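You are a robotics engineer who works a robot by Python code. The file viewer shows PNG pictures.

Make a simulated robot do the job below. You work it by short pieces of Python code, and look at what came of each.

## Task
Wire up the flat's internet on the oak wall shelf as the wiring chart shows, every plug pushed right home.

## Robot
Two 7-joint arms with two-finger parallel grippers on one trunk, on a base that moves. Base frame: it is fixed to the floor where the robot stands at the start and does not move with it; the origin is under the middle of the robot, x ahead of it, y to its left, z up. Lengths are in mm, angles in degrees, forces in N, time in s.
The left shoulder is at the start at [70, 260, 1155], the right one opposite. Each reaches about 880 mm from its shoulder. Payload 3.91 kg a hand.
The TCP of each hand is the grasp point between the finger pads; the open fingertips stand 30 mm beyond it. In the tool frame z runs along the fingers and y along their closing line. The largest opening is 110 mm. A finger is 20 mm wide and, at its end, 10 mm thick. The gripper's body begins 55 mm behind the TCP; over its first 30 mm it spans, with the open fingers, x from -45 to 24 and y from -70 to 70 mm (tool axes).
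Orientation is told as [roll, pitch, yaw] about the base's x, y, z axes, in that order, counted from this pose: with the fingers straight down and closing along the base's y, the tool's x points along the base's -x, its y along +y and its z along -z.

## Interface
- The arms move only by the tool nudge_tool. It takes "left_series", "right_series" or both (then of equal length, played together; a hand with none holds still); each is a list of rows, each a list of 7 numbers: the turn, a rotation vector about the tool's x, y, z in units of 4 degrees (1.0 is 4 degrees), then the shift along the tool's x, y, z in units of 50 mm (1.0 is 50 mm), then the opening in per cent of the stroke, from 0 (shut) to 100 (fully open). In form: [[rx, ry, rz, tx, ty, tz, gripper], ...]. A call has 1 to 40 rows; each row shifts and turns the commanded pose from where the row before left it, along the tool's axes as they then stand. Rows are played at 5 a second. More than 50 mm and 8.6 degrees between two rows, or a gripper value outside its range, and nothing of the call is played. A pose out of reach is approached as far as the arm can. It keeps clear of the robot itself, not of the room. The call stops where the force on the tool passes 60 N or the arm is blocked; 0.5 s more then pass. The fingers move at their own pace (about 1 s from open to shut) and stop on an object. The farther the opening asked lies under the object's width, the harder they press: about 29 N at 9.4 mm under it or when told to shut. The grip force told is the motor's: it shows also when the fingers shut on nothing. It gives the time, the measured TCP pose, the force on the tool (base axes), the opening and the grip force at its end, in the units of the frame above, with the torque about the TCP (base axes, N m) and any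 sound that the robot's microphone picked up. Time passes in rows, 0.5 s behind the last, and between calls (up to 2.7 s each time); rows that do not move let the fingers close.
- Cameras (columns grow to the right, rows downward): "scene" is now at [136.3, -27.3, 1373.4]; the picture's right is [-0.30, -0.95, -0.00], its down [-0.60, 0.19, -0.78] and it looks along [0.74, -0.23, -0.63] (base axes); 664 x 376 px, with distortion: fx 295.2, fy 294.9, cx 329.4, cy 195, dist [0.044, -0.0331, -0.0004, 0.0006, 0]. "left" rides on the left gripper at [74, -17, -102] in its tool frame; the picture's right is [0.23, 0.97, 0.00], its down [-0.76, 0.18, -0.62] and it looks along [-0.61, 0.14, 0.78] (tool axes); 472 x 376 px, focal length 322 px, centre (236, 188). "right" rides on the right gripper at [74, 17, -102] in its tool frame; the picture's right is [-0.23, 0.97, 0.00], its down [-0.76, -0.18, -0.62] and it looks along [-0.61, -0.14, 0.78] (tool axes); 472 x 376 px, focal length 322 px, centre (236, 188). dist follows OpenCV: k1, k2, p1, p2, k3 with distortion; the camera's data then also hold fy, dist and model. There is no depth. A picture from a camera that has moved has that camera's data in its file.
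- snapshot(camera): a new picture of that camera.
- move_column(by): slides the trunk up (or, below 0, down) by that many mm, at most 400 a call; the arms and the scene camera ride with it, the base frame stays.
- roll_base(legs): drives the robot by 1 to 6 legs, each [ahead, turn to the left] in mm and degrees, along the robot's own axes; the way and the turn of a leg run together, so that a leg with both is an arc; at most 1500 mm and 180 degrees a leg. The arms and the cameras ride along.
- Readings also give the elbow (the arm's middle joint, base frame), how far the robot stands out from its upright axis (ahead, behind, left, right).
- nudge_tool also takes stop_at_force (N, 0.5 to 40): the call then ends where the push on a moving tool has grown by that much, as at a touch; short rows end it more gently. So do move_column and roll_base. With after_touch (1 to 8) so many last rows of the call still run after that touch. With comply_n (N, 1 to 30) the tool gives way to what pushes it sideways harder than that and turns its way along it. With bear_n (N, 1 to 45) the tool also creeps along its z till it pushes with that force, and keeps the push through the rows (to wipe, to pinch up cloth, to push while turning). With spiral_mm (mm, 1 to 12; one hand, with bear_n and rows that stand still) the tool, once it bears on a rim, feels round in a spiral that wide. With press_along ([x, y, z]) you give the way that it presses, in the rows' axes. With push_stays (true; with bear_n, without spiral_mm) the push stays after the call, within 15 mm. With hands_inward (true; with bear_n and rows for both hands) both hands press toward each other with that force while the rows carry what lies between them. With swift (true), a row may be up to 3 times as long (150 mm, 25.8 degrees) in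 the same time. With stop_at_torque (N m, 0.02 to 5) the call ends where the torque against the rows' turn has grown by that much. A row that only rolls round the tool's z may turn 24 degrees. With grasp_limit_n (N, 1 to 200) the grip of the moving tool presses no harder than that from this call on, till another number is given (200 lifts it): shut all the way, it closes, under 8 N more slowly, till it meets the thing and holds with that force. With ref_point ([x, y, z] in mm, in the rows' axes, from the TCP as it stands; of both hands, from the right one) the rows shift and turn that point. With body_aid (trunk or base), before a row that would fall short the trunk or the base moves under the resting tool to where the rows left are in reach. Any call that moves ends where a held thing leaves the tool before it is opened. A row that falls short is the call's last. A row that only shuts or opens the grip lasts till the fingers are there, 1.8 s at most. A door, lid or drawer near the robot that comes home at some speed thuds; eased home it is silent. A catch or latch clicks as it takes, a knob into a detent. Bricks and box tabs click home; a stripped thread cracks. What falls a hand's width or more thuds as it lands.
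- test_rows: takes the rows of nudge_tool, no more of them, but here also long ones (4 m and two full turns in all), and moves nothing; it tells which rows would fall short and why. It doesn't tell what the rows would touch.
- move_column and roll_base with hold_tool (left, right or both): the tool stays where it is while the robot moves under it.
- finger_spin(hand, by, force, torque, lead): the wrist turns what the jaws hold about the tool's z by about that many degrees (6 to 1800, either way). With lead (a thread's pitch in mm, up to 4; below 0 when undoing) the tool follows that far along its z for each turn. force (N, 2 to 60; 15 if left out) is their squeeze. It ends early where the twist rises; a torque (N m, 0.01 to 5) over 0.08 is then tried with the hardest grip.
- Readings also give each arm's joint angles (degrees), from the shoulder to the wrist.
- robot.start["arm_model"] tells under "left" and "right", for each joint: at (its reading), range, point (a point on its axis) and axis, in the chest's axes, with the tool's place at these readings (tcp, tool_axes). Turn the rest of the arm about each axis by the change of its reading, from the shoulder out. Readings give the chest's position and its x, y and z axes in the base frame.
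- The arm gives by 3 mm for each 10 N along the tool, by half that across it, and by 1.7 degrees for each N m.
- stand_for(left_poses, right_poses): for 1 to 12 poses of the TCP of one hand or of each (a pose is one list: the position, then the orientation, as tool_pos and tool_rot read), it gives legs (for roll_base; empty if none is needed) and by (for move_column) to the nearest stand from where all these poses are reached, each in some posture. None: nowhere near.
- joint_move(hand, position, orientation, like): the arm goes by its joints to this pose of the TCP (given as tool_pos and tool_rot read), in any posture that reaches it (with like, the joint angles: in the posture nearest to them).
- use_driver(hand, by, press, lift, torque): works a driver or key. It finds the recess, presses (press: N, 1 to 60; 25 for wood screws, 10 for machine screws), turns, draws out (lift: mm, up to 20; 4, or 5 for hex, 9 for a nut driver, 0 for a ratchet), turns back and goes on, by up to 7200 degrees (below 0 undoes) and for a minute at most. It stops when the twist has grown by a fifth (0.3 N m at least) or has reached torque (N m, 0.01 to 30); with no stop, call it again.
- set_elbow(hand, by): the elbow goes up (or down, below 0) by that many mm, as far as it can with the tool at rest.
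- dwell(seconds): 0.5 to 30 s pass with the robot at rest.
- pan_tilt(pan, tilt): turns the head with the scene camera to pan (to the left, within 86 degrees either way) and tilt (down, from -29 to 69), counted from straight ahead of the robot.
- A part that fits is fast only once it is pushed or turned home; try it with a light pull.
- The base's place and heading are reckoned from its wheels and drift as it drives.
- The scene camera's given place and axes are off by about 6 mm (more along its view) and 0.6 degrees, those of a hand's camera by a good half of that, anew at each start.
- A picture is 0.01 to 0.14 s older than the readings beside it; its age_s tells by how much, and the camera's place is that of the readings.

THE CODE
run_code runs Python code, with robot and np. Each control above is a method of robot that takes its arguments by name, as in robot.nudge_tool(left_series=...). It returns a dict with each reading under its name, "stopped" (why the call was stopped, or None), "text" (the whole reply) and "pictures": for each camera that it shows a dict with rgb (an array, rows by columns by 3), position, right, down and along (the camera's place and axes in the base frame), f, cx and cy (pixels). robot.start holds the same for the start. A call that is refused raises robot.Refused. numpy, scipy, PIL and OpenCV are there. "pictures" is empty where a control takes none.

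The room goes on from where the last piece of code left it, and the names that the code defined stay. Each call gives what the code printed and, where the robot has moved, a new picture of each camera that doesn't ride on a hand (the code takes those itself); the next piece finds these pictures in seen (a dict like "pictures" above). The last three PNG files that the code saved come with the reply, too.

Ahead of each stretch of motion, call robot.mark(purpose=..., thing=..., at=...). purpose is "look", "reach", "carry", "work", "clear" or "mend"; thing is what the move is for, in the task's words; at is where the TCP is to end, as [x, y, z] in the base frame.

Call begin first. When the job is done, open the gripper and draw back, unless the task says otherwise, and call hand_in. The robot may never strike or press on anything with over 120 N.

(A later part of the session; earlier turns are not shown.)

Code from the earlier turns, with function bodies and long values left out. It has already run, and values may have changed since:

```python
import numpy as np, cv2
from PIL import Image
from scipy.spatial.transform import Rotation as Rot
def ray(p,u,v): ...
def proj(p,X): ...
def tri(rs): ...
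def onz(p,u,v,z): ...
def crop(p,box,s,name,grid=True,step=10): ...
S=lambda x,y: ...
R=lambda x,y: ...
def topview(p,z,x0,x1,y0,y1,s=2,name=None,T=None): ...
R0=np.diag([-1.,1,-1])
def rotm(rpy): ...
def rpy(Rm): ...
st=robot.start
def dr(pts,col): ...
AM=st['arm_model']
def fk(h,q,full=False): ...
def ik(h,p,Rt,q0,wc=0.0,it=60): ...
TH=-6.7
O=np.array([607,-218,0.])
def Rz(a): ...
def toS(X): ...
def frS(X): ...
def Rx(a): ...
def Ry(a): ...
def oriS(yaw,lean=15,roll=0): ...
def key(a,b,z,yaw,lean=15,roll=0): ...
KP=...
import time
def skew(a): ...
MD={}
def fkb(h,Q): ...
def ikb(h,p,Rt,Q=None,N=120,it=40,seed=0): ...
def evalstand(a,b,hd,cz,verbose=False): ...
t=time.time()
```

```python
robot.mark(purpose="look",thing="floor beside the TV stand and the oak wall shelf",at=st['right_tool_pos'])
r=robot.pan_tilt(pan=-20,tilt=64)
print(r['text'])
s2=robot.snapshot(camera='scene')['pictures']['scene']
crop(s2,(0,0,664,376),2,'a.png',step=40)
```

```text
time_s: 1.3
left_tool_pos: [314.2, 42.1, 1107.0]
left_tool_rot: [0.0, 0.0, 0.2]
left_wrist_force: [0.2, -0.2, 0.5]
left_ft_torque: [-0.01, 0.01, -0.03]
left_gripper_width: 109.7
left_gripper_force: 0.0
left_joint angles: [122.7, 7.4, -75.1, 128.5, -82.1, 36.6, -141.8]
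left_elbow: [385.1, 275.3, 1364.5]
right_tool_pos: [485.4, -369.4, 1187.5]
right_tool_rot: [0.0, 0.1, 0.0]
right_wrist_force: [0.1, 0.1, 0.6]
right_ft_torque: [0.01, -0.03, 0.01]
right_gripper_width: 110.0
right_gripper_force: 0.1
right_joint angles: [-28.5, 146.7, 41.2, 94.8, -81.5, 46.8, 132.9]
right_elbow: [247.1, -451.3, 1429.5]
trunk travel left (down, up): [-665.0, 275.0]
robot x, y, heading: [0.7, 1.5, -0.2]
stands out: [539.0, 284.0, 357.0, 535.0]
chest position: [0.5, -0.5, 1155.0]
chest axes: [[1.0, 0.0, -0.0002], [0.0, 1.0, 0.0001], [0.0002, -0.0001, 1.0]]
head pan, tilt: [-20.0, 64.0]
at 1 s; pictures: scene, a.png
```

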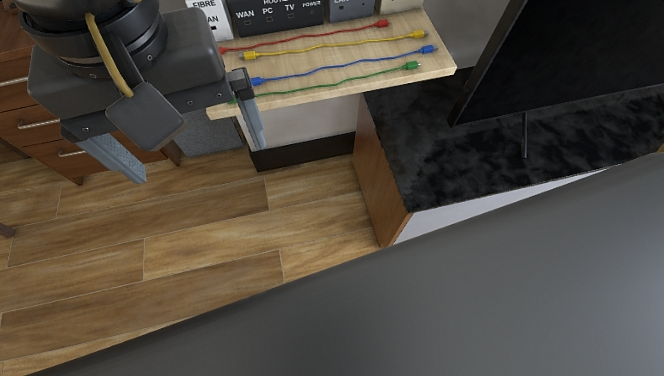

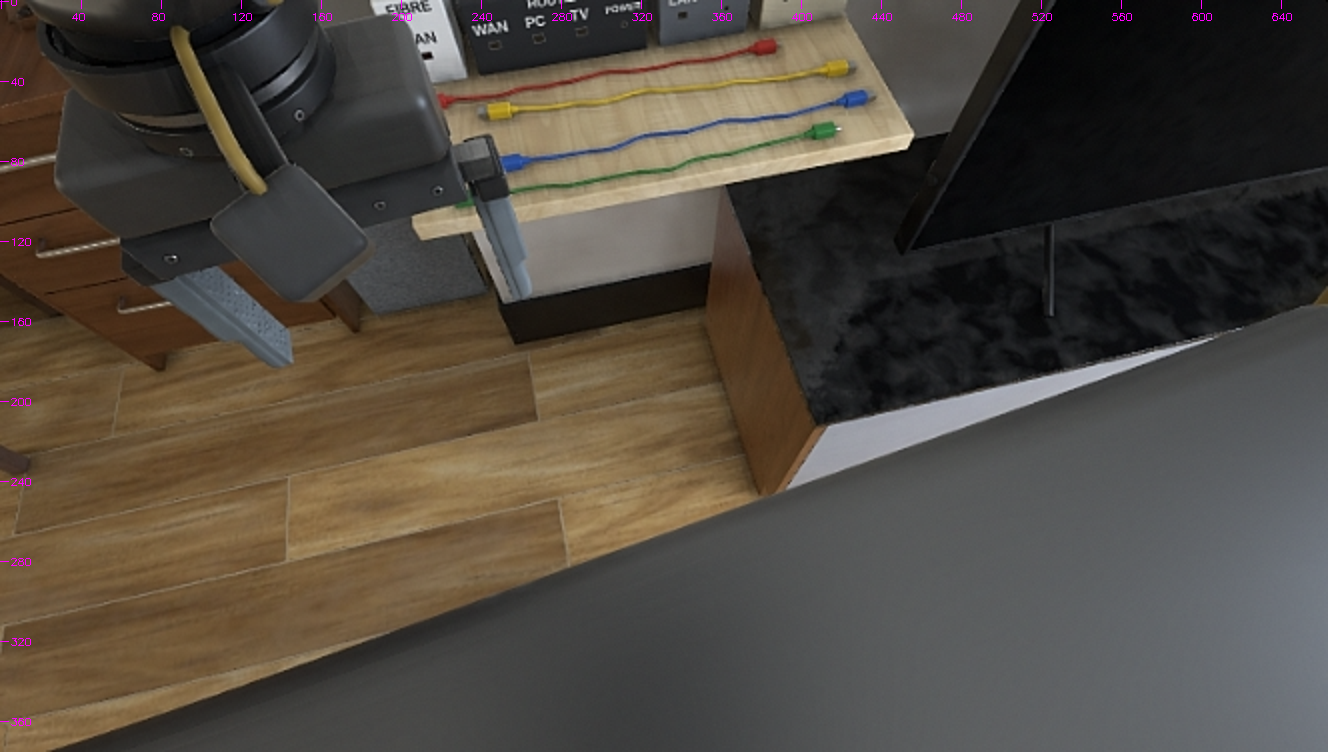

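```python
print('stand corner floor',toS(onz(s2,380,247,0)),toS(onz(s2,353,160,0)),toS(onz(s2,394,243,0)))
for z in (450,480,500): print(z,toS(onz(s2,408,213,z)),toS(onz(s2,363,93,z)))
print('wall',toS(onz(s2,258,171,0)),toS(onz(s2,352,152,0)),'desk',toS(onz(s2,178,165,0)),toS(onz(s2,80,184,0)),'chair',toS(onz(s2,12,233,0)))
def mkKP(L):
  return {'left':dict(red=key(203,265,810,90,L,-15),y=key(170,186,810,90,L),b=key(76,184,810,90,L),g=key(30,243,810,90,L),fib=key(226,265,840,0,L),tv=key(226,60,840,0,L),pw=key(226,3,840,0,L),rp=key(226,-133,840,0,L)),
'right':dict(red=key(206,-180,810,-90,L,15),y=key(142,-257,810,-90,L),b=key(82,-261,810,-90,L),g=key(37,-203,810,-90,L),v12=key(226,-215,840,0,L),wan=key(226,175,840,0,L),rl=key(226,-74,840,0,L),v5=key(226,-272,840,0,L))}
KP=mkKP(18)
for cz in (1350,1425):
  for a in (-280,-220,-160):
    for b,hd in ((135,0),(165,-8)):
        s=(a,b,hd,cz);print(s,evalstand(*s).round().astype(int))
```

```text
stand corner floor [-195.7 -179.7    0. ] [ 293.3 -183.7    0. ] [-192.2 -248.9    0. ]
450 [-215.8 -195.9  450. ] [ 317.4 -197.8  450. ]
480 [-225.9 -184.6  480. ] [ 289.3 -186.5  480. ]
500 [-232.7 -177.2  500. ] [ 270.5 -179.   500. ]
wall [341.5 319.1  -0. ] [ 343.9 -191.9    0. ] desk [472.9 722.    0. ] [ 469.5 1203.7    0. ] chair [ 268.4 1493.5    0. ]
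(-280, 135, 0, 1350) [ 16   8   9   9  23  13   7 -71  22  20  16  14  35  17  24  40]
(-280, 165, -8, 1350) [ 13  13  10   9  21  16  10 -57  26  21  20  16  38  14  27  40]
(-220, 135, 0, 1350) [ 13  10   6   8  21  17   9 -55  21  16  14  11  34  20  22  37]
(-220, 165, -8, 1350) [ 11  10   8   9  20  19  12 -44  23  20  16  11  37  18  23  40]
(-160, 135, 0, 1350) [  9   8   4   5  20  17  12 -43  20  12  16  14  25  16  22  29]
(-160, 165, -8, 1350) [  8  10   5   6  18  15  14 -36  22  15  16  13  32  18  23  35]
(-280, 135, 0, 1425) [ 28  17  12  13  36  14   5 -99  37  26  25  21  48  19  38  50]
(-280, 165, -8, 1425) [ 27  17  12  15  38  18   9 -84  38  30  26  22  46  15  40  48]
(-220, 135, 0, 1425) [ 24  14  10  11  37  18   9 -70  35  26  25  23  46  22  39  49]
(-220, 165, -8, 1425) [ 20  13  10  12  35  20  12 -64  38  26  26  23  48  19  37  50]
(-160, 135, 0, 1425) [ 19  11   8   8  35  20  12 -59  33  25  28  26  38  25  37  41]
(-160, 165, -8, 1425) [ 16  12   7   9  33  22  14 -51  35  26  28  26  44  23  39  48]
at 1 s; pictures: none, as the robot has not moved
```

```python
KP=mkKP(18)
KP['right']['gL']=key(30,243,810,90,18);KP['right']['rp']=key(226,-133,840,0,18)
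KP['right']['redL']=key(203,265,810,90,18,-15);KP['right']['pw']=key(226,3,840,0,18);KP['right']['tv']=key(226,60,840,0,18);KP['right']['bL']=key(76,184,810,90,18)
def branches(h,p,Rm,S_,n=4):
    a,b,hd,cz=S_
    pc=Rz(hd).T@(p-np.array([a,b,cz]));Rc=Rz(hd).T@Rm
    Q,err,mg,pts=ikb(h,pc,Rc,N=300)
    ok=np.where(err<1)[0];ok=ok[np.argsort(-mg[ok])];sel=[]
    for i in ok:
        if all(np.abs(Q[i]-Q[j]).max()>50 for j in sel): sel.append(i)
    for i in sel[:n]: print('    ',round(mg[i]),Q[i].round().astype(int),(Rz(hd)@pts[i,3]+[a,b,cz]).round().astype(int))
for h in KP:
    for k,(p,Rm) in KP[h].items():
        print(h,k);branches(h,p,Rm,(-260,140,0,1400),3)
```

```text
left red
     21 [ 23   6 -70  78  56 -94 102] [ -33  412 1055]
     21 [ 21  10 -58  84   1 -94 145] [ -42  439 1053]
     17 [  68   -4 -130   76  -67  -28  -88] [ 150  347 1241]
left y
     13 [  20   -5  -50   72    1 -102  136] [ -41  344 1056]
     12 [  26  -10  -67   58   69 -103   83] [ -19  304 1075]
     9 [  63  -14 -120   55  -75  -14 -103] [ 124  282 1222]
left b
     9 [  63  -14 -126   76  -75  -17  -81] [ 122  282 1220]
     7 [  12    0  -57   87    0 -108  146] [ -96  375 1033]
     4 [  21    1  -80   82   51 -111  114] [ -50  374 1048]
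left g
     12 [  65  -10 -133   93  -72  -22  -69] [ 135  315 1223]
     5 [   6   10  -58  100    0 -110  146] [-137  438 1026]
     2 [  19   12  -86   97   51 -113  121] [ -63  447 1045]
left fib
     32 [ 15   9 -29  92 -52 -81  81] [ -65  448 1045]
     29 [  8   6 -31  95   0 -84  32] [-109  423 1030]
     23 [ 56  20 -95  90 -61 -48 149] [ 111  501 1192]
left tv
     15 [ 31  -8 -58  67 -36 -78  93] [  16  321 1091]
     13 [ 52 -10 -88  59 -63 -52 144] [  98  301 1174]
     12 [ 23 -11 -56  70  14 -81  43] [ -33  302 1068]
left pw
     7 [ 34 -16 -61  55 -25 -75  87] [  19  268 1112]
     2 [ 52 -21 -88  43 -57 -50 137] [  79  238 1188]
     2 [ 25 -21 -57  55  24 -76  36] [ -32  239 1095]
left rp
right red
     33 [  7  16 -34  90  50 -82  77] [-120 -210 1038]
     30 [  7  24 -29  94 -14 -85 136] [-118 -258 1054]
     25 [  65   28 -119   89  -59  -43 -113] [ 116 -276 1239]
right y
     24 [  67   37 -123   91  -59  -29 -122] [  96 -327 1261]
     20 [ -1  18 -10  96   4 -95  97] [-165 -235 1039]
     19 [  2  14   6  93 -49 -96 132] [-147 -213 1034]
right b
     22 [  65   41 -125  101  -59  -37 -116] [  76 -348 1254]
     21 [-10  20  -8 104   3 -94  99] [-224 -244 1043]
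     19 [ -8  12  10 102 -48 -96 130] [-209 -206 1031]
right g
     18 [  63   32 -128  108  -66  -41  -98] [  99 -299 1231]
     18 [-14  23 -20 111   1 -97 114] [-246 -261 1052]
     16 [-13  10   3 109 -51 -99 140] [-247 -190 1031]
right v12
     46 [  57   50 -100   96  -38  -34  122] [  29 -392 1252]
     29 [ 27  47 -50  94 -55 -45 103] [ -46 -379 1163]
     27 [  6   4  24  93 -57 -80  33] [-120 -160 1029]
right wan
     21 [ 40  -2 -68  69 -63 -68 128] [  63  -76 1121]
     20 [ 24  -3 -52  77 -23 -82  74] [ -19  -75 1064]
     15 [ 19  -8 -54  76  31 -82  23] [ -54  -42 1055]
right rl
     32 [  7   9  -9  96 -51 -80  61] [-112 -177 1033]
     31 [ 55  33 -96  96 -53 -45 139] [  83 -301 1208]
     26 [  2   3 -11  99   2 -83  10] [-146 -134 1023]
right v5
     49 [ 55  56 -98  92 -35 -28 114] [   2 -417 1262]
     32 [ 25  51 -47  90 -52 -38  96] [ -64 -402 1180]
     26 [  9   3  36  90 -53 -81  17] [-104 -156 1032]
right gL
     24 [ 35   1 -84  85 -60 -48  58] [  29  -97 1091]
     16 [  4  -7 -40  86 -53 -77   3] [-143  -54 1029]
     11 [ -7 -12 -38  91  -5 -82 -49] [-210  -22 1034]
right rp
     39 [  58   41 -100   97  -45  -41  133] [  67 -343 1232]
     29 [  4   6   6  97 -49 -81  44] [-131 -162 1027]
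     22 [ 28  37 -50  95 -62 -54 111] [ -22 -329 1131]
right redL
     19 [ 40  -4 -78  64 -40 -46  27] [  57  -66 1118]
     14 [ 20  -9 -46  67 -21 -63 -24] [ -45  -37 1059]
     9 [  66  -14 -130   66  -30  -21   77] [ 133   -8 1236]
right pw
     33 [ 14  10 -26  93 -50 -81  77] [ -74 -170 1042]
     29 [  7   6 -29  96   5 -84  25] [-117 -142 1028]
     24 [ 55  22 -94  91 -60 -48 148] [ 106 -233 1191]
right tv
     30 [ 20   7 -37  88 -52 -81  89] [ -39 -150 1053]
     28 [ 12   5 -39  92   2 -84  37] [ -88 -131 1035]
     20 [ 55  14 -93  85 -64 -49 151] [ 115 -179 1183]
right bL
     31 [ 48   8 -98  89 -52 -35  64] [  88 -144 1142]
     15 [  4  -8 -23  86 -68 -79   1] [-136  -55 1030]
     9 [ -6 -14 -21  92 -21 -85 -50] [-200  -18 1035]
at 1 s; pictures: none, as the robot has not moved
```

```python
def best(h,p,Rm,S_,q0=(15,5,-40,85,0,-85,80),N=60):
    a,b,hd,cz=S_
    pc=Rz(hd).T@(p-np.array([a,b,cz]));Rc=Rz(hd).T@Rm
    rs=np.random.RandomState(1);Q=np.array(q0)+rs.randn(N,7)*[10,10,20,10,35,8,35]
    Q=np.clip(Q,MD[h]['rg'][:,0],MD[h]['rg'][:,1])
    Q,err,mg,pts=ikb(h,pc,Rc,Q)
    s=np.where((err<1)&(Q[:,0]<50),mg,-err-1);i=s.argmax();return s[i],Q[i]
for S_ in [(-260,140,0,1425),(-300,140,0,1425),(-260,140,0,1390),(-290,160,-6,1425)]:
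  o=[]
  for L in (10,):
    for k in [key(203,265,810,90,L,-15),key(170,186,810,90,L),key(170,186,900,90,L),key(76,184,810,90,L),key(76,184,900,90,L),key(30,243,810,90,L),key(20,186,880,90,L),key(226,265,840,0,L),key(226,60,840,0,L),key(226,3,840,0,L),key(120,3,880,0,L)]:
        o.append(best('left',*k,S_)[0])
    for k in [key(82,-261,810,-90,L),key(82,-261,900,-90,L),key(37,-203,900,-90,L),key(226,175,840,0,L)]:
        o.append(best('right',*k,S_)[0])
  print(S_,np.round(o))
STAND=(-270,140,0,1425)
for h,k in (('left',key(70,190,920,0,20)),('right',key(70,-150,920,0,20))):
    s,q=best(h,*k,STAND);print(h,s,q)
    s,q2=best(h,*k,STAND,q0=(5,10,-20,100,0,-85,20));print(h,s,q2)
```

```text
(-260, 140, 0, 1425) [31. 18.  4. 16.  0. 16.  2. 27. 11.  2.  8. 25.  9.  8. 17.]
(-300, 140, 0, 1425) [ 30.  16.   7.  18.   1.  16.   3.  28.   8. -18.   6.  25.   9.   7.
  15.]
(-260, 140, 0, 1390) [ 26.  14.  -7.  10. -30.   9. -25.  22.  11.   3.   8.  19.   2.   1.
  15.]
(-290, 160, -6, 1425) [31. 19.  5. 16.  0. 15.  2. 28. 13.  3.  9. 27.  9.  7. 12.]
left 15.050382205464373 [ 13.3  16.3 -67.6 117.6  -0.5 -99.9  69.1]
left 15.04966648590063 [  13.8   16.6  -68.6  117.6    1.1 -100.    68.5]
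right 15.442876018410573 [-15.8  16.4 -22.2 128.6  59.3 -89.4 -32. ]
right 15.484059529228148 [-15.1  17.7 -24.1 128.5  62.  -89.5 -32.5]
at 1 s; pictures: none, as the robot has not moved
```

```python
STAND=(-235,151.5,-5,1425)
RDY={}
for h,k,q0 in (('left',key(75,185,915,0,20),(13,16,-60,115,0,-99,65)),('right',key(75,-140,915,0,20),(-10,15,-15,125,0,-99,10))):
    a,b,hd,cz=STAND;pc=Rz(hd).T@(k[0]-np.array([a,b,cz]));Rc=Rz(hd).T@k[1]
    Q,err,mg,pts=ikb(h,pc,Rc,[q0]);q=Q[0];print(h,q,err,mg)
    RDY[h]=(pc+[0,0,cz],Rc,q)
    s=np.linspace(0,1,9)[:,None];QQ=MD[h]['at']*(1-s)+q*s
    tcp,TA,pts,_=fkb(h,QQ)
    for i in range(9): print('  ',(tcp[i]+[0,0,cz]).round(),(pts[i,3]+[0,0,cz]).round(),(pts[i,5]+[0,0,cz]).round())
    print(RDY[h][0],rpy(Rc))
```

```text
left [  14.8   19.   -74.9  120.3   -2.6 -102.3   83. ] [0.] [12.7]
   [ 314.   43. 1377.] [ 385.  279. 1636.] [ 314.   43. 1567.]
   [ 324.  -24. 1334.] [ 425.  289. 1557.] [ 341.   38. 1513.]
   [ 335.  -83. 1308.] [ 445.  298. 1471.] [ 357.   34. 1456.]
   [ 357. -124. 1289.] [ 444.  308. 1382.] [ 363.   32. 1398.]
   [ 390. -137. 1258.] [ 422.  317. 1296.] [ 359.   32. 1338.]
   [ 421. -121. 1202.] [ 381.  327. 1219.] [ 344.   34. 1280.]
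   [ 427.  -78. 1119.] [ 323.  336. 1153.] [ 318.   38. 1223.]
   [ 388.  -14. 1024.] [ 252.  346. 1103.] [ 280.   45. 1169.]
   [296.  59. 943.] [ 171.  355. 1072.] [ 231.   54. 1122.]
[295.7  59.5 943.2] [  0. -20.   5.]
right [-21.9  -4.2   0.9 128.9  15.4 -87.  -23.5] [0.] [15.1]
   [ 485. -370. 1458.] [ 246. -451. 1702.] [ 484. -370. 1648.]
   [ 508. -461. 1392.] [ 206. -548. 1632.] [ 463. -481. 1576.]
   [ 518. -520. 1315.] [ 156. -613. 1536.] [ 427. -554. 1478.]
   [ 515. -552. 1237.] [ 101. -638. 1426.] [ 384. -581. 1371.]
   [ 498. -559. 1162.] [  49. -622. 1312.] [ 342. -565. 1270.]
   [ 465. -543. 1088.] [   4. -565. 1209.] [ 307. -513. 1189.]
   [ 419. -493. 1017.] [ -27. -474. 1127.] [ 281. -438. 1136.]
   [ 368. -400.  961.] [ -43. -359. 1076.] [ 266. -353. 1114.]
   [ 324. -264.  943.] [ -42. -233. 1063.] [ 259. -270. 1122.]
[ 324.  -264.3  943.2] [  0. -20.   5.]
at 1 s; pictures: none, as the robot has not moved
```

```python
def tvdist(Xb):
    s=toS(Xb);d=np.stack([np.maximum(np.maximum(-20-s[...,0],s[...,0]-15),0),np.maximum(s[...,1]+368,0),np.maximum(s[...,2]-1245,0)],-1);return np.linalg.norm(d,axis=-1)
q0=MD['right']['at'];q1=np.array([-18.,8,-8,128,20,-92,-5])
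Q,err,mg,_=ikb('right',RDY['right'][0]-[0,0,1425],RDY['right'][1],[[-16,16,-22,128,10,-99,20]]);q1=Q[0];print(q1,err,mg)
rs=np.random.RandomState(0);res=[]
s=np.linspace(0,1,9)[:,None]
for k in range(4000):
    w=(q0+q1)/2+rs.randn(7)*[12,15,15,15,20,20,15]+[0,0,0,15,0,0,0]
    if np.minimum(w-MD['right']['rg'][:,0],MD['right']['rg'][:,1]-w).min()<5: continue
    QQ=np.vstack([q0*(1-s)+w*s,w*(1-s)+q1*s]);tcp,TA,pts,_=fkb('right',QQ);tcp=tcp+[0,0,1425]
    d=min(tvdist(tcp).min(),tvdist(pts[:,5]+[0,0,1425]).min())
    L=np.linalg.norm(np.diff(tcp,axis=0),axis=1).sum()
    if d>215: res.append((L+3*np.degrees(np.arccos(-TA[:,2,2])).max(),L,d,w))
res.sort(key=lambda x:x[0])
for x in res[:3]: print(x)
w=res[0][3];QQ=np.vstack([q0*(1-s)+w*s,w*(1-s)+q1*s]);tcp,TA,pts,_=fkb('right',QQ)
for i in range(0,18): print((tcp[i]+[0,0,1425]).round(),(pts[i,3]+[0,0,1425]).round(),TA[i,:,2].round(1))
```

```text
[-21.6  -0.1  -4.3 128.9  24.  -87.1 -25.5] [0.] [15.1]
Traceback (most recent call last):
  File "code14", line 17, in <module>
    w=res[0][3];QQ=np.vstack([q0*(1-s)+w*s,w*(1-s)+q1*s]);tcp,TA,pts,_=fkb('right',QQ)
      ~~~^^^
IndexError: list index out of range
at 1 s; pictures: none, as the robot has not moved
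```

```python
from scipy.optimize import minimize
q1=np.array([-21.6,-0.1,-4.3,128.9,24.,-87.1,-25.5])
def pathq(w): return np.vstack([q0*(1-s)+w*s,w*(1-s)+q1*s])
def cost(w):
    tcp,TA,pts,_=fkb('right',pathq(w));tcp=tcp+[0,0,1425]
    d=np.minimum(tvdist(tcp),tvdist(pts[:,5]+[0,0,1425]))
    L=np.linalg.norm(np.diff(tcp,axis=0),axis=1).sum()
    return L+2*np.degrees(np.arccos(-TA[:,2,2])).max()+.3*(np.maximum(200-d,0)**2).sum()+.3*(np.maximum(270-tcp[:,0],0)**2).sum()+np.abs(w-q0).sum()*.3+np.abs(w-q1).sum()*.3
rg=MD['right']['rg']
o=minimize(cost,(q0+q1)/2,bounds=[(a+6,b-6) for a,b in rg],method='L-BFGS-B',options=dict(eps=1e-2));w=o.x;print(w,o.fun)
tcp,TA,pts,_=fkb('right',pathq(w))
for i in range(0,18): print((tcp[i]+[0,0,1425]).round(),(pts[i,3]+[0,0,1425]).round(),(pts[i,5]+[0,0,1425]).round(),TA[i,:,2].round(1),tvdist(tcp[i]+[0,0,1425]).round())
```

```text
[-31.2 107.   12.9 112.6 -58.7  46.8  53.6] 1071.5379605844414
[ 485. -370. 1458.] [ 246. -451. 1702.] [ 484. -370. 1648.] [ 0.  0. -1.] 306.0
[ 474. -396. 1427.] [ 240. -480. 1684.] [ 482. -407. 1617.] [-0.   0.1 -1. ] 269.0
[ 460. -417. 1395.] [ 232. -507. 1664.] [ 475. -442. 1583.] [-0.1  0.1 -1. ] 238.0
[ 443. -433. 1361.] [ 223. -532. 1642.] [ 465. -472. 1546.] [-0.1  0.2 -1. ] 213.0
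[ 424. -445. 1327.] [ 212. -554. 1618.] [ 452. -498. 1507.] [-0.2  0.3 -0.9] 200.0
[ 402. -450. 1293.] [ 200. -575. 1593.] [ 437. -519. 1467.] [-0.2  0.4 -0.9] 199.0
[ 378. -450. 1261.] [ 187. -593. 1566.] [ 418. -534. 1426.] [-0.2  0.4 -0.9] 212.0
[ 353. -444. 1230.] [ 172. -608. 1538.] [ 397. -544. 1385.] [-0.2  0.5 -0.8] 235.0
[ 327. -433. 1202.] [ 156. -620. 1510.] [ 374. -549. 1345.] [-0.2  0.6 -0.8] 263.0
[ 327. -433. 1202.] [ 156. -620. 1510.] [ 374. -549. 1345.] [-0.2  0.6 -0.8] 263.0
[ 356. -423. 1144.] [ 111. -637. 1436.] [ 345. -548. 1287.] [ 0.1  0.7 -0.8] 246.0
[ 392. -411. 1105.] [  68. -634. 1358.] [ 319. -530. 1233.] [ 0.4  0.6 -0.7] 228.0
[ 424. -407. 1081.] [  30. -609. 1282.] [ 298. -500. 1189.] [ 0.7  0.5 -0.6] 212.0
[ 441. -411. 1061.] [  -2. -565. 1211.] [ 282. -460. 1154.] [ 0.8  0.3 -0.5] 199.0
[ 435. -415. 1034.] [ -25. -505. 1151.] [ 272. -414. 1131.] [ 0.9 -0.  -0.5] 199.0
[ 408. -399.  998.] [ -39. -430. 1104.] [ 265. -366. 1118.] [ 0.8 -0.2 -0.6] 227.0
[ 367. -351.  962.] [ -44. -346. 1073.] [ 261. -317. 1116.] [ 0.6 -0.2 -0.8] 291.0
[ 324. -264.  943.] [ -41. -257. 1062.] [ 259. -270. 1122.] [ 0.3  0.  -0.9] 386.0
at 1 s; pictures: none, as the robot has not moved
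```

```python
def show(r,hs=('left','right')):
    print('t',r['time_s'],'stopped',r['stopped'])
    for h in hs:
        print(' ',h,r[h+'_tool_pos'],r[h+'_tool_rot'],'F',r[h+'_wrist_force'],'w',r[h+'_gripper_width'],r[h+'_gripper_force'],'q',np.round(r[h+'_joint angles']).astype(int).tolist())
    for l in r['text'].split('\n'):
        if not any(l.startswith(x) for x in ('time_s','left_','right_','trunk','robot x','stands','chest','head')): print('  >',l)
robot.mark(purpose="reach",thing="red cable's plugs",at=RDY['left'][0].round().tolist())
r=robot.move_column(by=270);show(r);print(r['chest position'])
r=robot.joint_move(hand='left',position=RDY['left'][0].tolist(),orientation=rpy(RDY['left'][1]).tolist(),like=[14.8,12,-65,120,-2,-100,75]);show(r)
robot.mark(purpose="reach",thing="red cable's plugs",at=RDY['right'][0].round().tolist())
tcp,TA=fk('right',w)
r=robot.joint_move(hand='right',position=(tcp+[0,0,1425]).tolist(),orientation=rpy(TA).tolist(),like=w.tolist());show(r)
```

```text
t 5.2 stopped None
  left [314.0, 42.6, 1374.8] [0.0, 0.0, 0.2] F [1.3, 0.4, -0.7] w 109.7 0.1 q [122, 7, -75, 129, -82, 36, -142]
  right [485.1, -369.8, 1457.0] [0.0, 0.1, 0.0] F [0.5, 0.4, -0.2] w 110.0 0.0 q [-29, 147, 41, 95, -82, 47, 133]
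[-0.4, 0.7, 1425.7]
t 10.1 stopped None
  left [295.4, 60.7, 943.8] [-0.2, -19.9, 5.1] F [0.3, 0.0, 0.1] w 109.7 0.0 q [14, 19, -73, 120, -5, -102, 84]
  right [485.4, -370.5, 1458.7] [0.0, 0.1, 0.0] F [-0.6, -0.6, 0.3] w 110.0 0.0 q [-29, 147, 41, 95, -82, 47, 133]
t 12.2 stopped None
  left [295.7, 60.9, 943.3] [-0.1, -19.8, 4.9] F [0.0, 0.2, 1.2] w 109.7 0.1 q [14, 19, -73, 121, -5, -102, 83]
  right [326.7, -431.8, 1201.1] [29.9, -29.6, 62.6] F [0.5, 0.4, -0.4] w 110.0 0.1 q [-30, 107, 12, 113, -59, 47, 54]
at 12 s; pictures: scene
```

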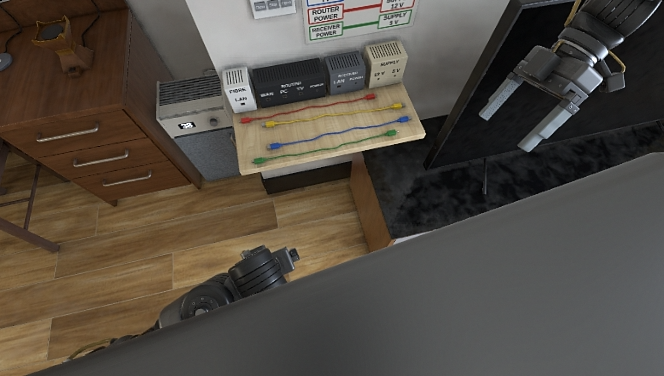

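```python
s3=seen['scene']
r=robot.joint_move(hand='right',position=RDY['right'][0].tolist(),orientation=rpy(RDY['right'][1]).tolist(),like=q1.tolist());show(r);print(r['stands out'],r['robot x, y, heading'])
def snap(c):
    r=robot.snapshot(camera=c);p=dict(r['pictures'][c])
    if c!='scene': p['tp']=np.array(r[c+'_tool_pos']);p['tr']=rotm(r[c+'_tool_rot'])
    return p
l1,r1=snap('left'),snap('right')
crop(l1,(0,0,472,376),2,'a.png',step=40);crop(r1,(0,0,472,376),2,'b.png',step=40)
```

```text
t 16.4 stopped None
  left [295.5, 60.7, 943.4] [-0.1, -19.9, 4.9] F [0.3, -0.2, -0.5] w 109.7 0.0 q [14, 19, -73, 120, -5, -102, 84]
  right [324.8, -263.6, 943.7] [0.1, -20.2, 4.9] F [-0.1, 0.5, -0.3] w 110.0 0.2 q [-22, -1, -4, 129, 23, -87, -26]
[349.0, 284.0, 422.0, 337.0] [0.7, 1.5, -0.2]
Traceback (most recent call last):
  File "code17", line 8, in <module>
    l1,r1=snap('left'),snap('right')
          ~~~~^^^^^^^^
  File "code17", line 6, in snap
    if c!='scene': p['tp']=np.array(r[c+'_tool_pos']);p['tr']=rotm(r[c+'_tool_rot'])
                                    ~^^^^^^^^^^^^^^^
KeyError: 'left_tool_pos'
at 16 s; pictures: scene
```

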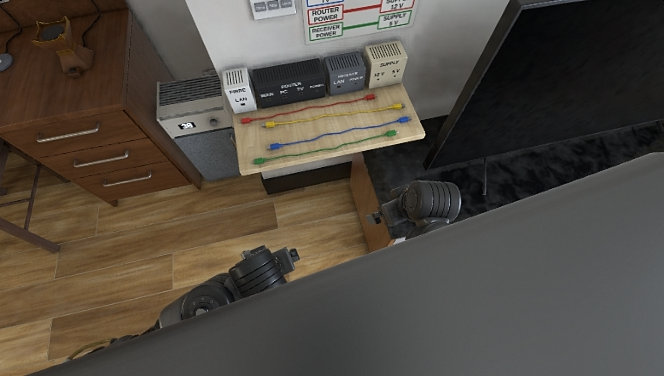

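```python
LAST=r
def snap(c):
    rr=robot.snapshot(camera=c);p=dict(rr['pictures'][c])
    if c!='scene': p['tp']=np.array(LAST[c+'_tool_pos']);p['tr']=rotm(LAST[c+'_tool_rot'])
    return p
print(robot.snapshot(camera='left')['text'])
l1,r1=snap('left'),snap('right')
for p in (l1,r1):
    with np.printoptions(precision=4):
        print(p['tr'].T@(p['position']-p['tp']),p['tr'].T@p['right'],p['tr'].T@p['down'],p['tr'].T@p['along'])
crop(l1,(0,0,472,376),2,'a.png',step=40);crop(r1,(0,0,472,376),2,'b.png',step=40)
```

```text
taken
[  74.8928  -19.1935 -100.991 ] [0.2275 0.9738 0.0004] [-0.7603  0.178  -0.6247] [-0.6084  0.1418  0.7808]
[  74.6855   16.0602 -102.8911] [-0.2277  0.9738  0.0002] [-0.7624 -0.178  -0.6221] [-0.6057 -0.1417  0.783 ]
at 16 s; pictures: a.png, b.png
```

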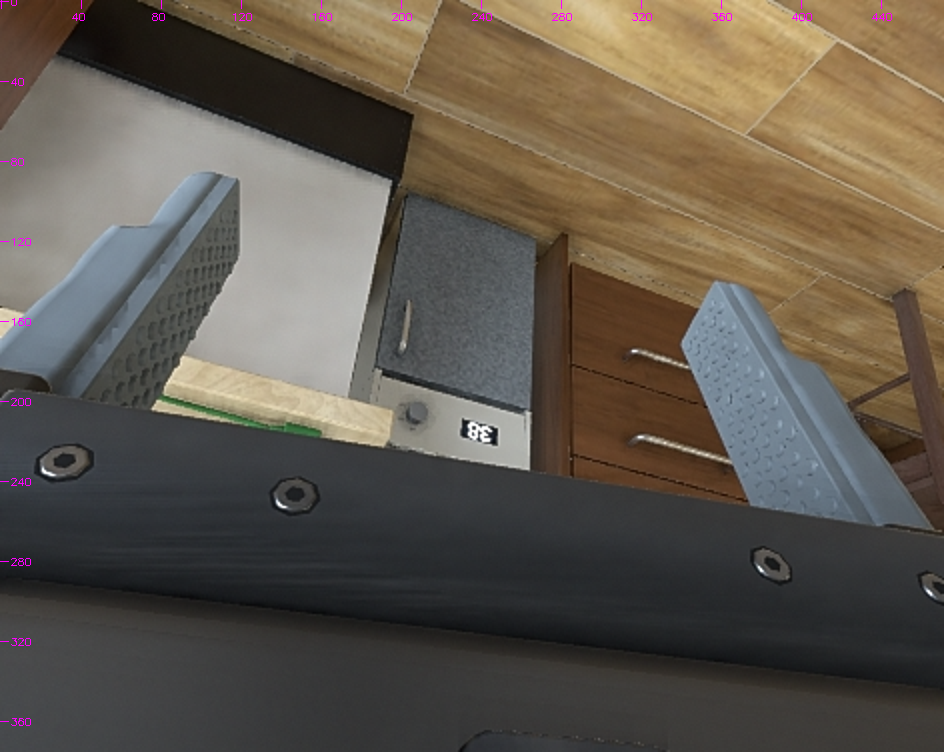

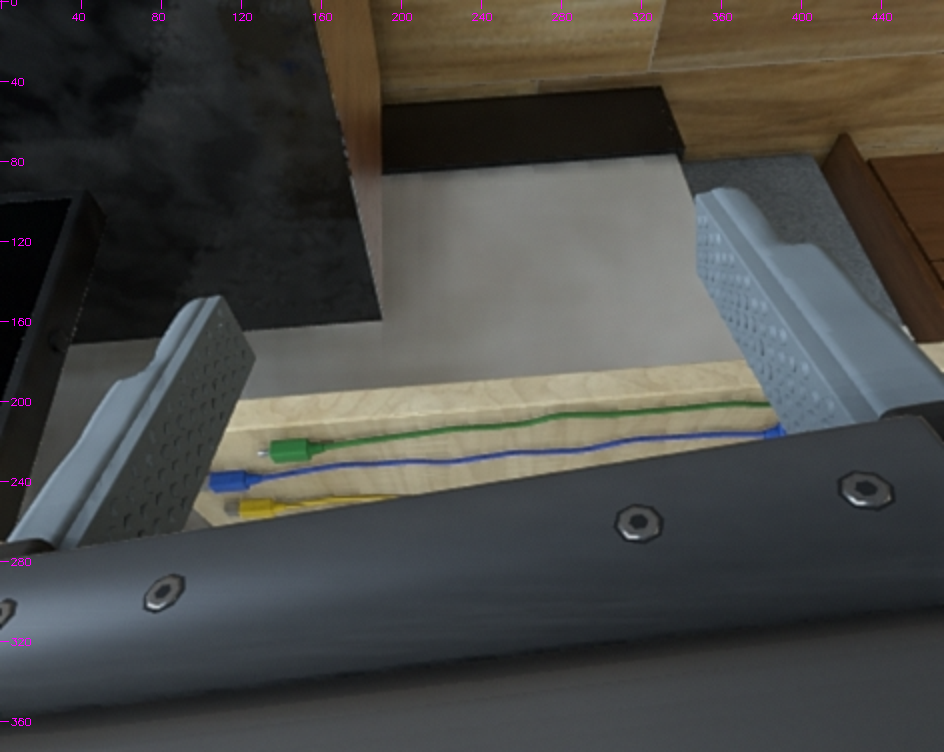

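```python
robot.mark(purpose="reach",thing="red cable on the oak wall shelf",at=frS(key(75,-140,915,0,20)[0]).round().tolist())
r=robot.roll_base(legs=[[394,-11.5]]);LAST=r;show(r);print(r['stands out'],r['robot x, y, heading'],r['chest position'],r['chest axes'])
l2,r2,s4=snap('left'),snap('right'),snap('scene')
crop(l2,(0,0,472,290),3,'a.png',step=20);crop(r2,(0,0,472,290),3,'b.png',step=20)
```

```text
t 23.2 stopped stopped in leg 1: the robot was blocked (the scanner: something stands in the base's way); the commanded pose is now the measured one
  left [665.1, -34.1, 942.8] [-0.1, -20.1, -6.3] F [0.1, 0.2, 0.7] w 109.7 0.0 q [14, 19, -73, 120, -5, -102, 84]
  right [628.9, -357.3, 942.7] [0.0, -20.2, -6.3] F [-0.8, 0.1, -0.3] w 110.0 0.0 q [-22, 0, -4, 129, 23, -87, -25]
  > stops so far: 1
  > stopped in leg 1: the robot was blocked (the scanner: something stands in the base's way); the commanded pose is now the measured one
[349.0, 284.0, 422.0, 337.0] [360.7, -34.7, -11.1] [362.8, -35.8, 1423.9] [[0.9807, -0.1953, 0.0], [0.1953, 0.9807, 0.0], [0.0, 0.0, 1.0]]
at 23 s; pictures: scene, a.png, b.png
```

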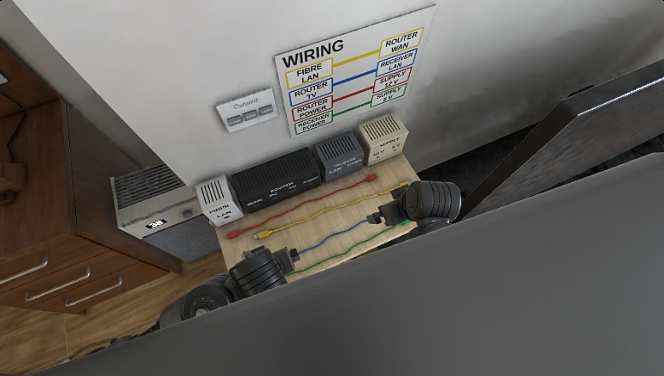

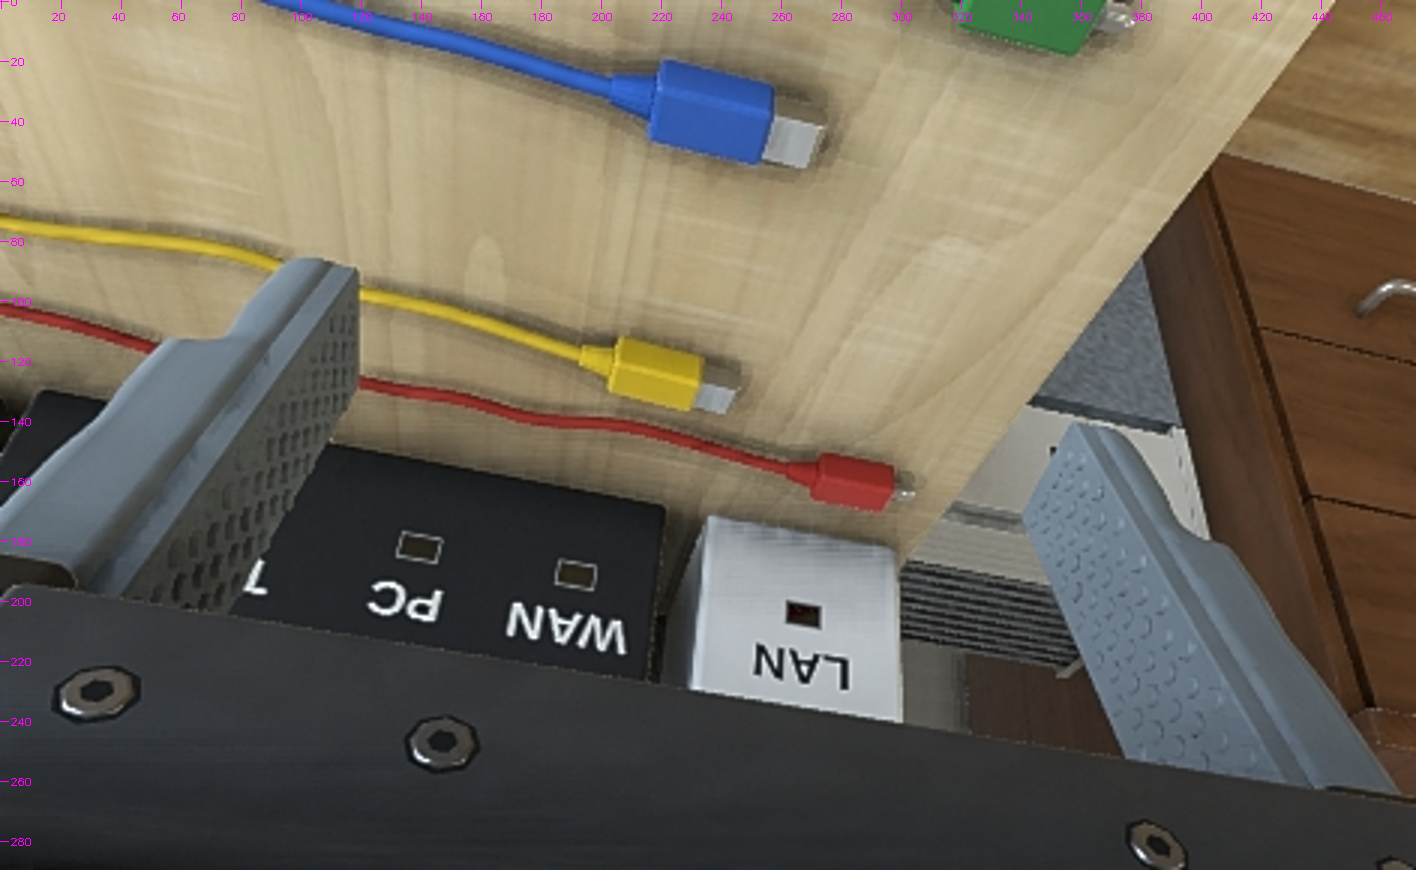

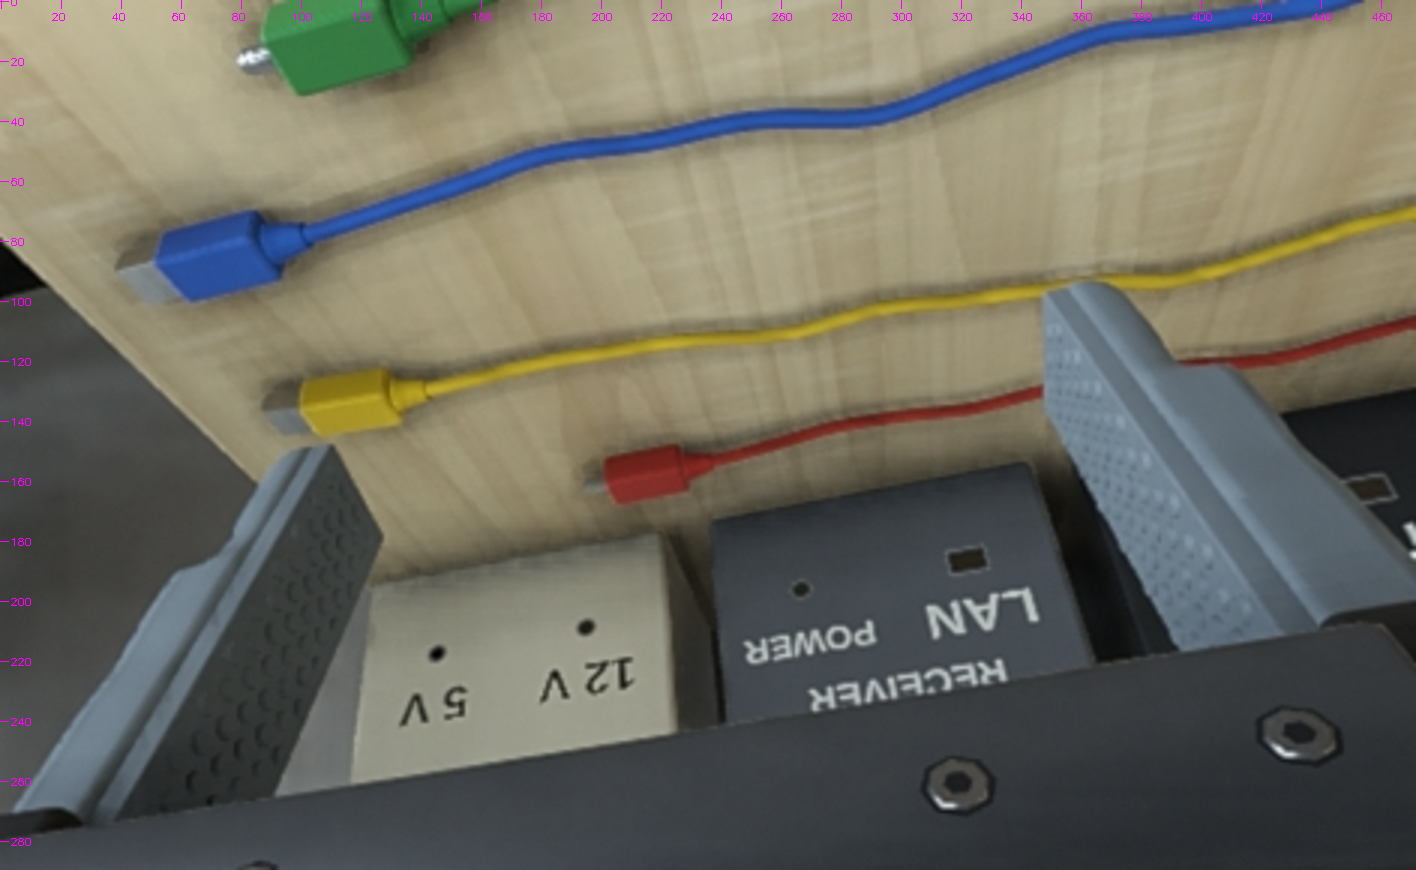

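```python
def tiles(items,name,s=10,half=(20,16),cols=3):
    ims=[]
    for p,u,v in items:
        box=(int(u-half[0]),int(v-half[1]),int(u+half[0]),int(v+half[1]))
        crop(p,box,s,'/tmp/t.png',step=5);ims.append(np.array(Image.open('/tmp/t.png')))
    while len(ims)%cols: ims.append(ims[0]*0)
    Image.fromarray(np.vstack([np.hstack(ims[i:i+cols]) for i in range(0,len(ims),cols)])).save(name)
tiles([(l2,283,160),(l2,220,124),(l2,243,38),(r2,215,158),(r2,114,134),(r2,72,85)],'a.png',s=7,half=(34,26))
tiles([(l2,139,182),(l2,191,191),(l2,267,204),(r2,145,217),(r2,195,209),(r2,266,196),(r2,322,186),(r2,455,163)],'b.png',s=12,half=(15,12),cols=4)
for p,h in ((l2,'left'),(r2,'right')):
    print(h,proj(p,p['tp']+np.array([[10,-55,30],[-10,-55,30],[10,55,30],[-10,55,30]])@p['tr'].T))
tiles([(l2,115,92),(l2,117,133),(l2,360,144),(l2,345,170),(r2,107,152),(r2,122,178),(r2,352,100),(r2,352,135)],'c.png',s=12,half=(15,12),cols=4)
```

```text
left [[121.   94. ]
 [120.6 134.3]
 [357.2 144.2]
 [339.6 177.1]]
right [[122.2 144.3]
 [139.5 177.3]
 [360.6  93.3]
 [360.3 133.9]]
at 23 s; pictures: b.png, t.png, c.png
```

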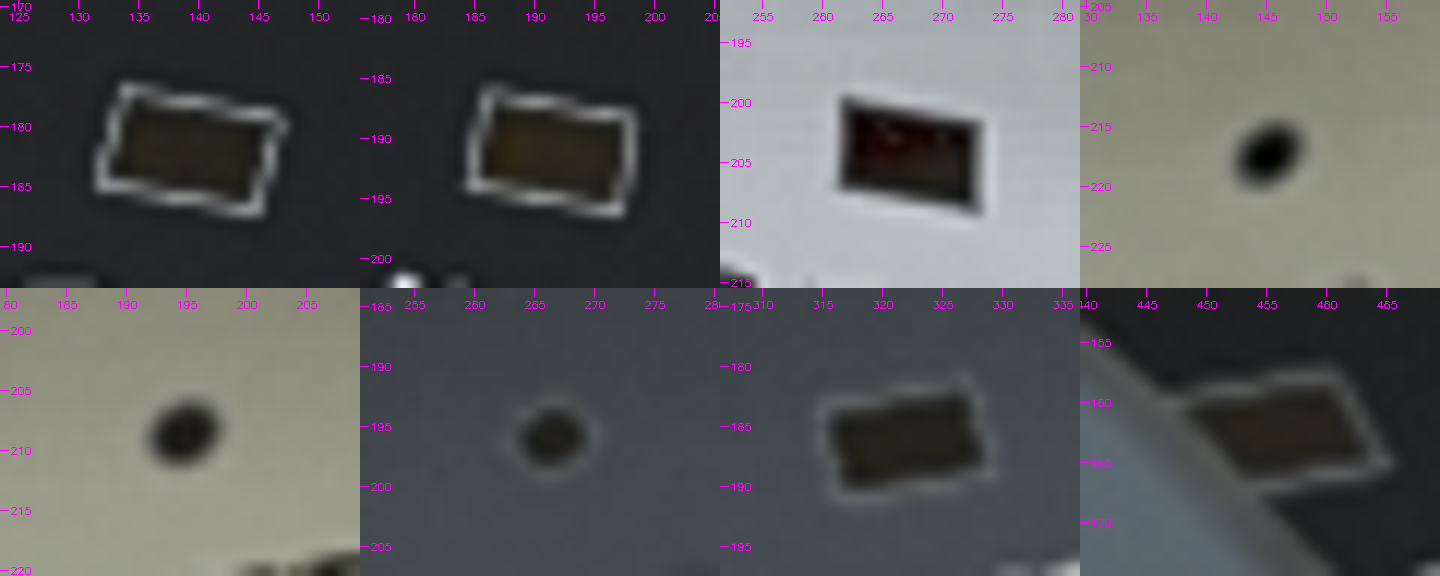

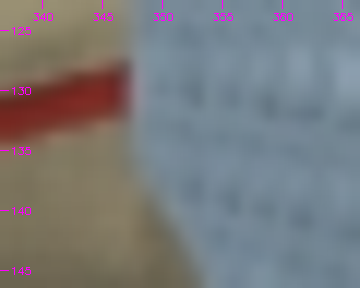

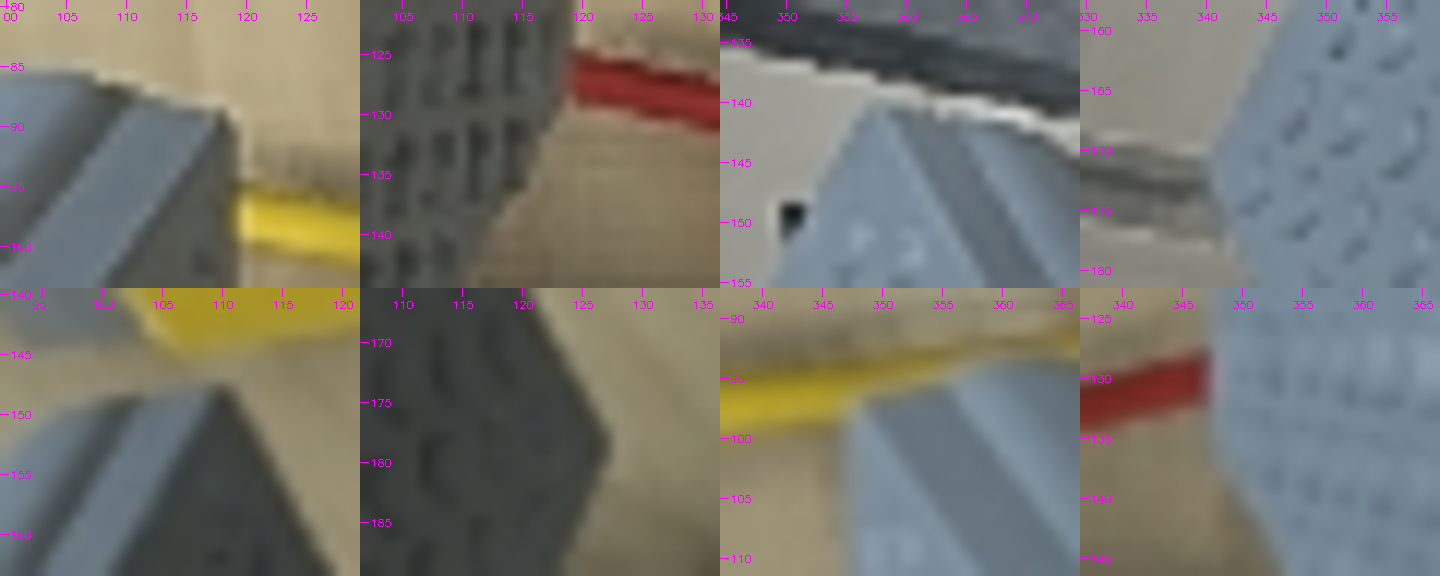

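```python
def cropa(p,box,s,step=10,pts=None,lines=None):
    im=Image.fromarray(p['rgb']).crop(box);a=np.array(im.resize((im.width*s,im.height*s),Image.BICUBIC))
    for u in range((box[0]+step-1)//step*step,box[2],step):
        x=int((u-box[0]+.5)*s);cv2.line(a,(x,0),(x,8),(255,0,255),1);cv2.putText(a,str(u),(x-10,20),0,.35,(255,0,255),1)
    for v in range((box[1]+step-1)//step*step,box[3],step):
        y=int((v-box[1]+.5)*s);cv2.line(a,(0,y),(8,y),(255,0,255),1);cv2.putText(a,str(v),(10,y+4),0,.35,(255,0,255),1)
    f=lambda uv:((np.array(uv)-box[:2]+.5)*s).round().astype(np.int32)
    if pts is not None:
        for q in pts: cv2.drawMarker(a,tuple(f(q).tolist()),(0,255,255),cv2.MARKER_CROSS,9,1)
    if lines is not None:
        for L in lines: cv2.polylines(a,[f(L)],False,(0,255,255),1,cv2.LINE_AA)
    return a
def tiles(items,name,s=10,half=(20,16),cols=3,step=5):
    ims=[]
    for it in items:
        p,u,v=it[:3];u=int(round(u));v=int(round(v))
        ims.append(cropa(p,(u-half[0],v-half[1],u+half[0],v+half[1]),s,step,lines=it[3] if len(it)>3 else None))
    while len(ims)%cols: ims.append(ims[0]*0)
    Image.fromarray(np.vstack([np.hstack(ims[i:i+cols]) for i in range(0,len(ims),cols)])).save(name)
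tiles([(l2,283,160),(l2,220,124),(l2,243,38),(r2,215,158),(r2,114,134),(r2,72,85)],'a.png',s=7,half=(36,26))
tiles([(l2,32,231),(l2,147,247),(l2,385,282),(r2,82,296),(r2,319,261),(r2,433,245)],'b.png',s=10,half=(20,16))
tiles([(l2,221,168),(l2,236,172),(l2,298,183),(r2,124,196),(r2,220,178),(r2,237,173),(r2,342,154),(l2,14,130)],'c.png',s=12,half=(15,12),cols=4)
```

```text
at 23 s; pictures: a.png, b.png, c.png
```

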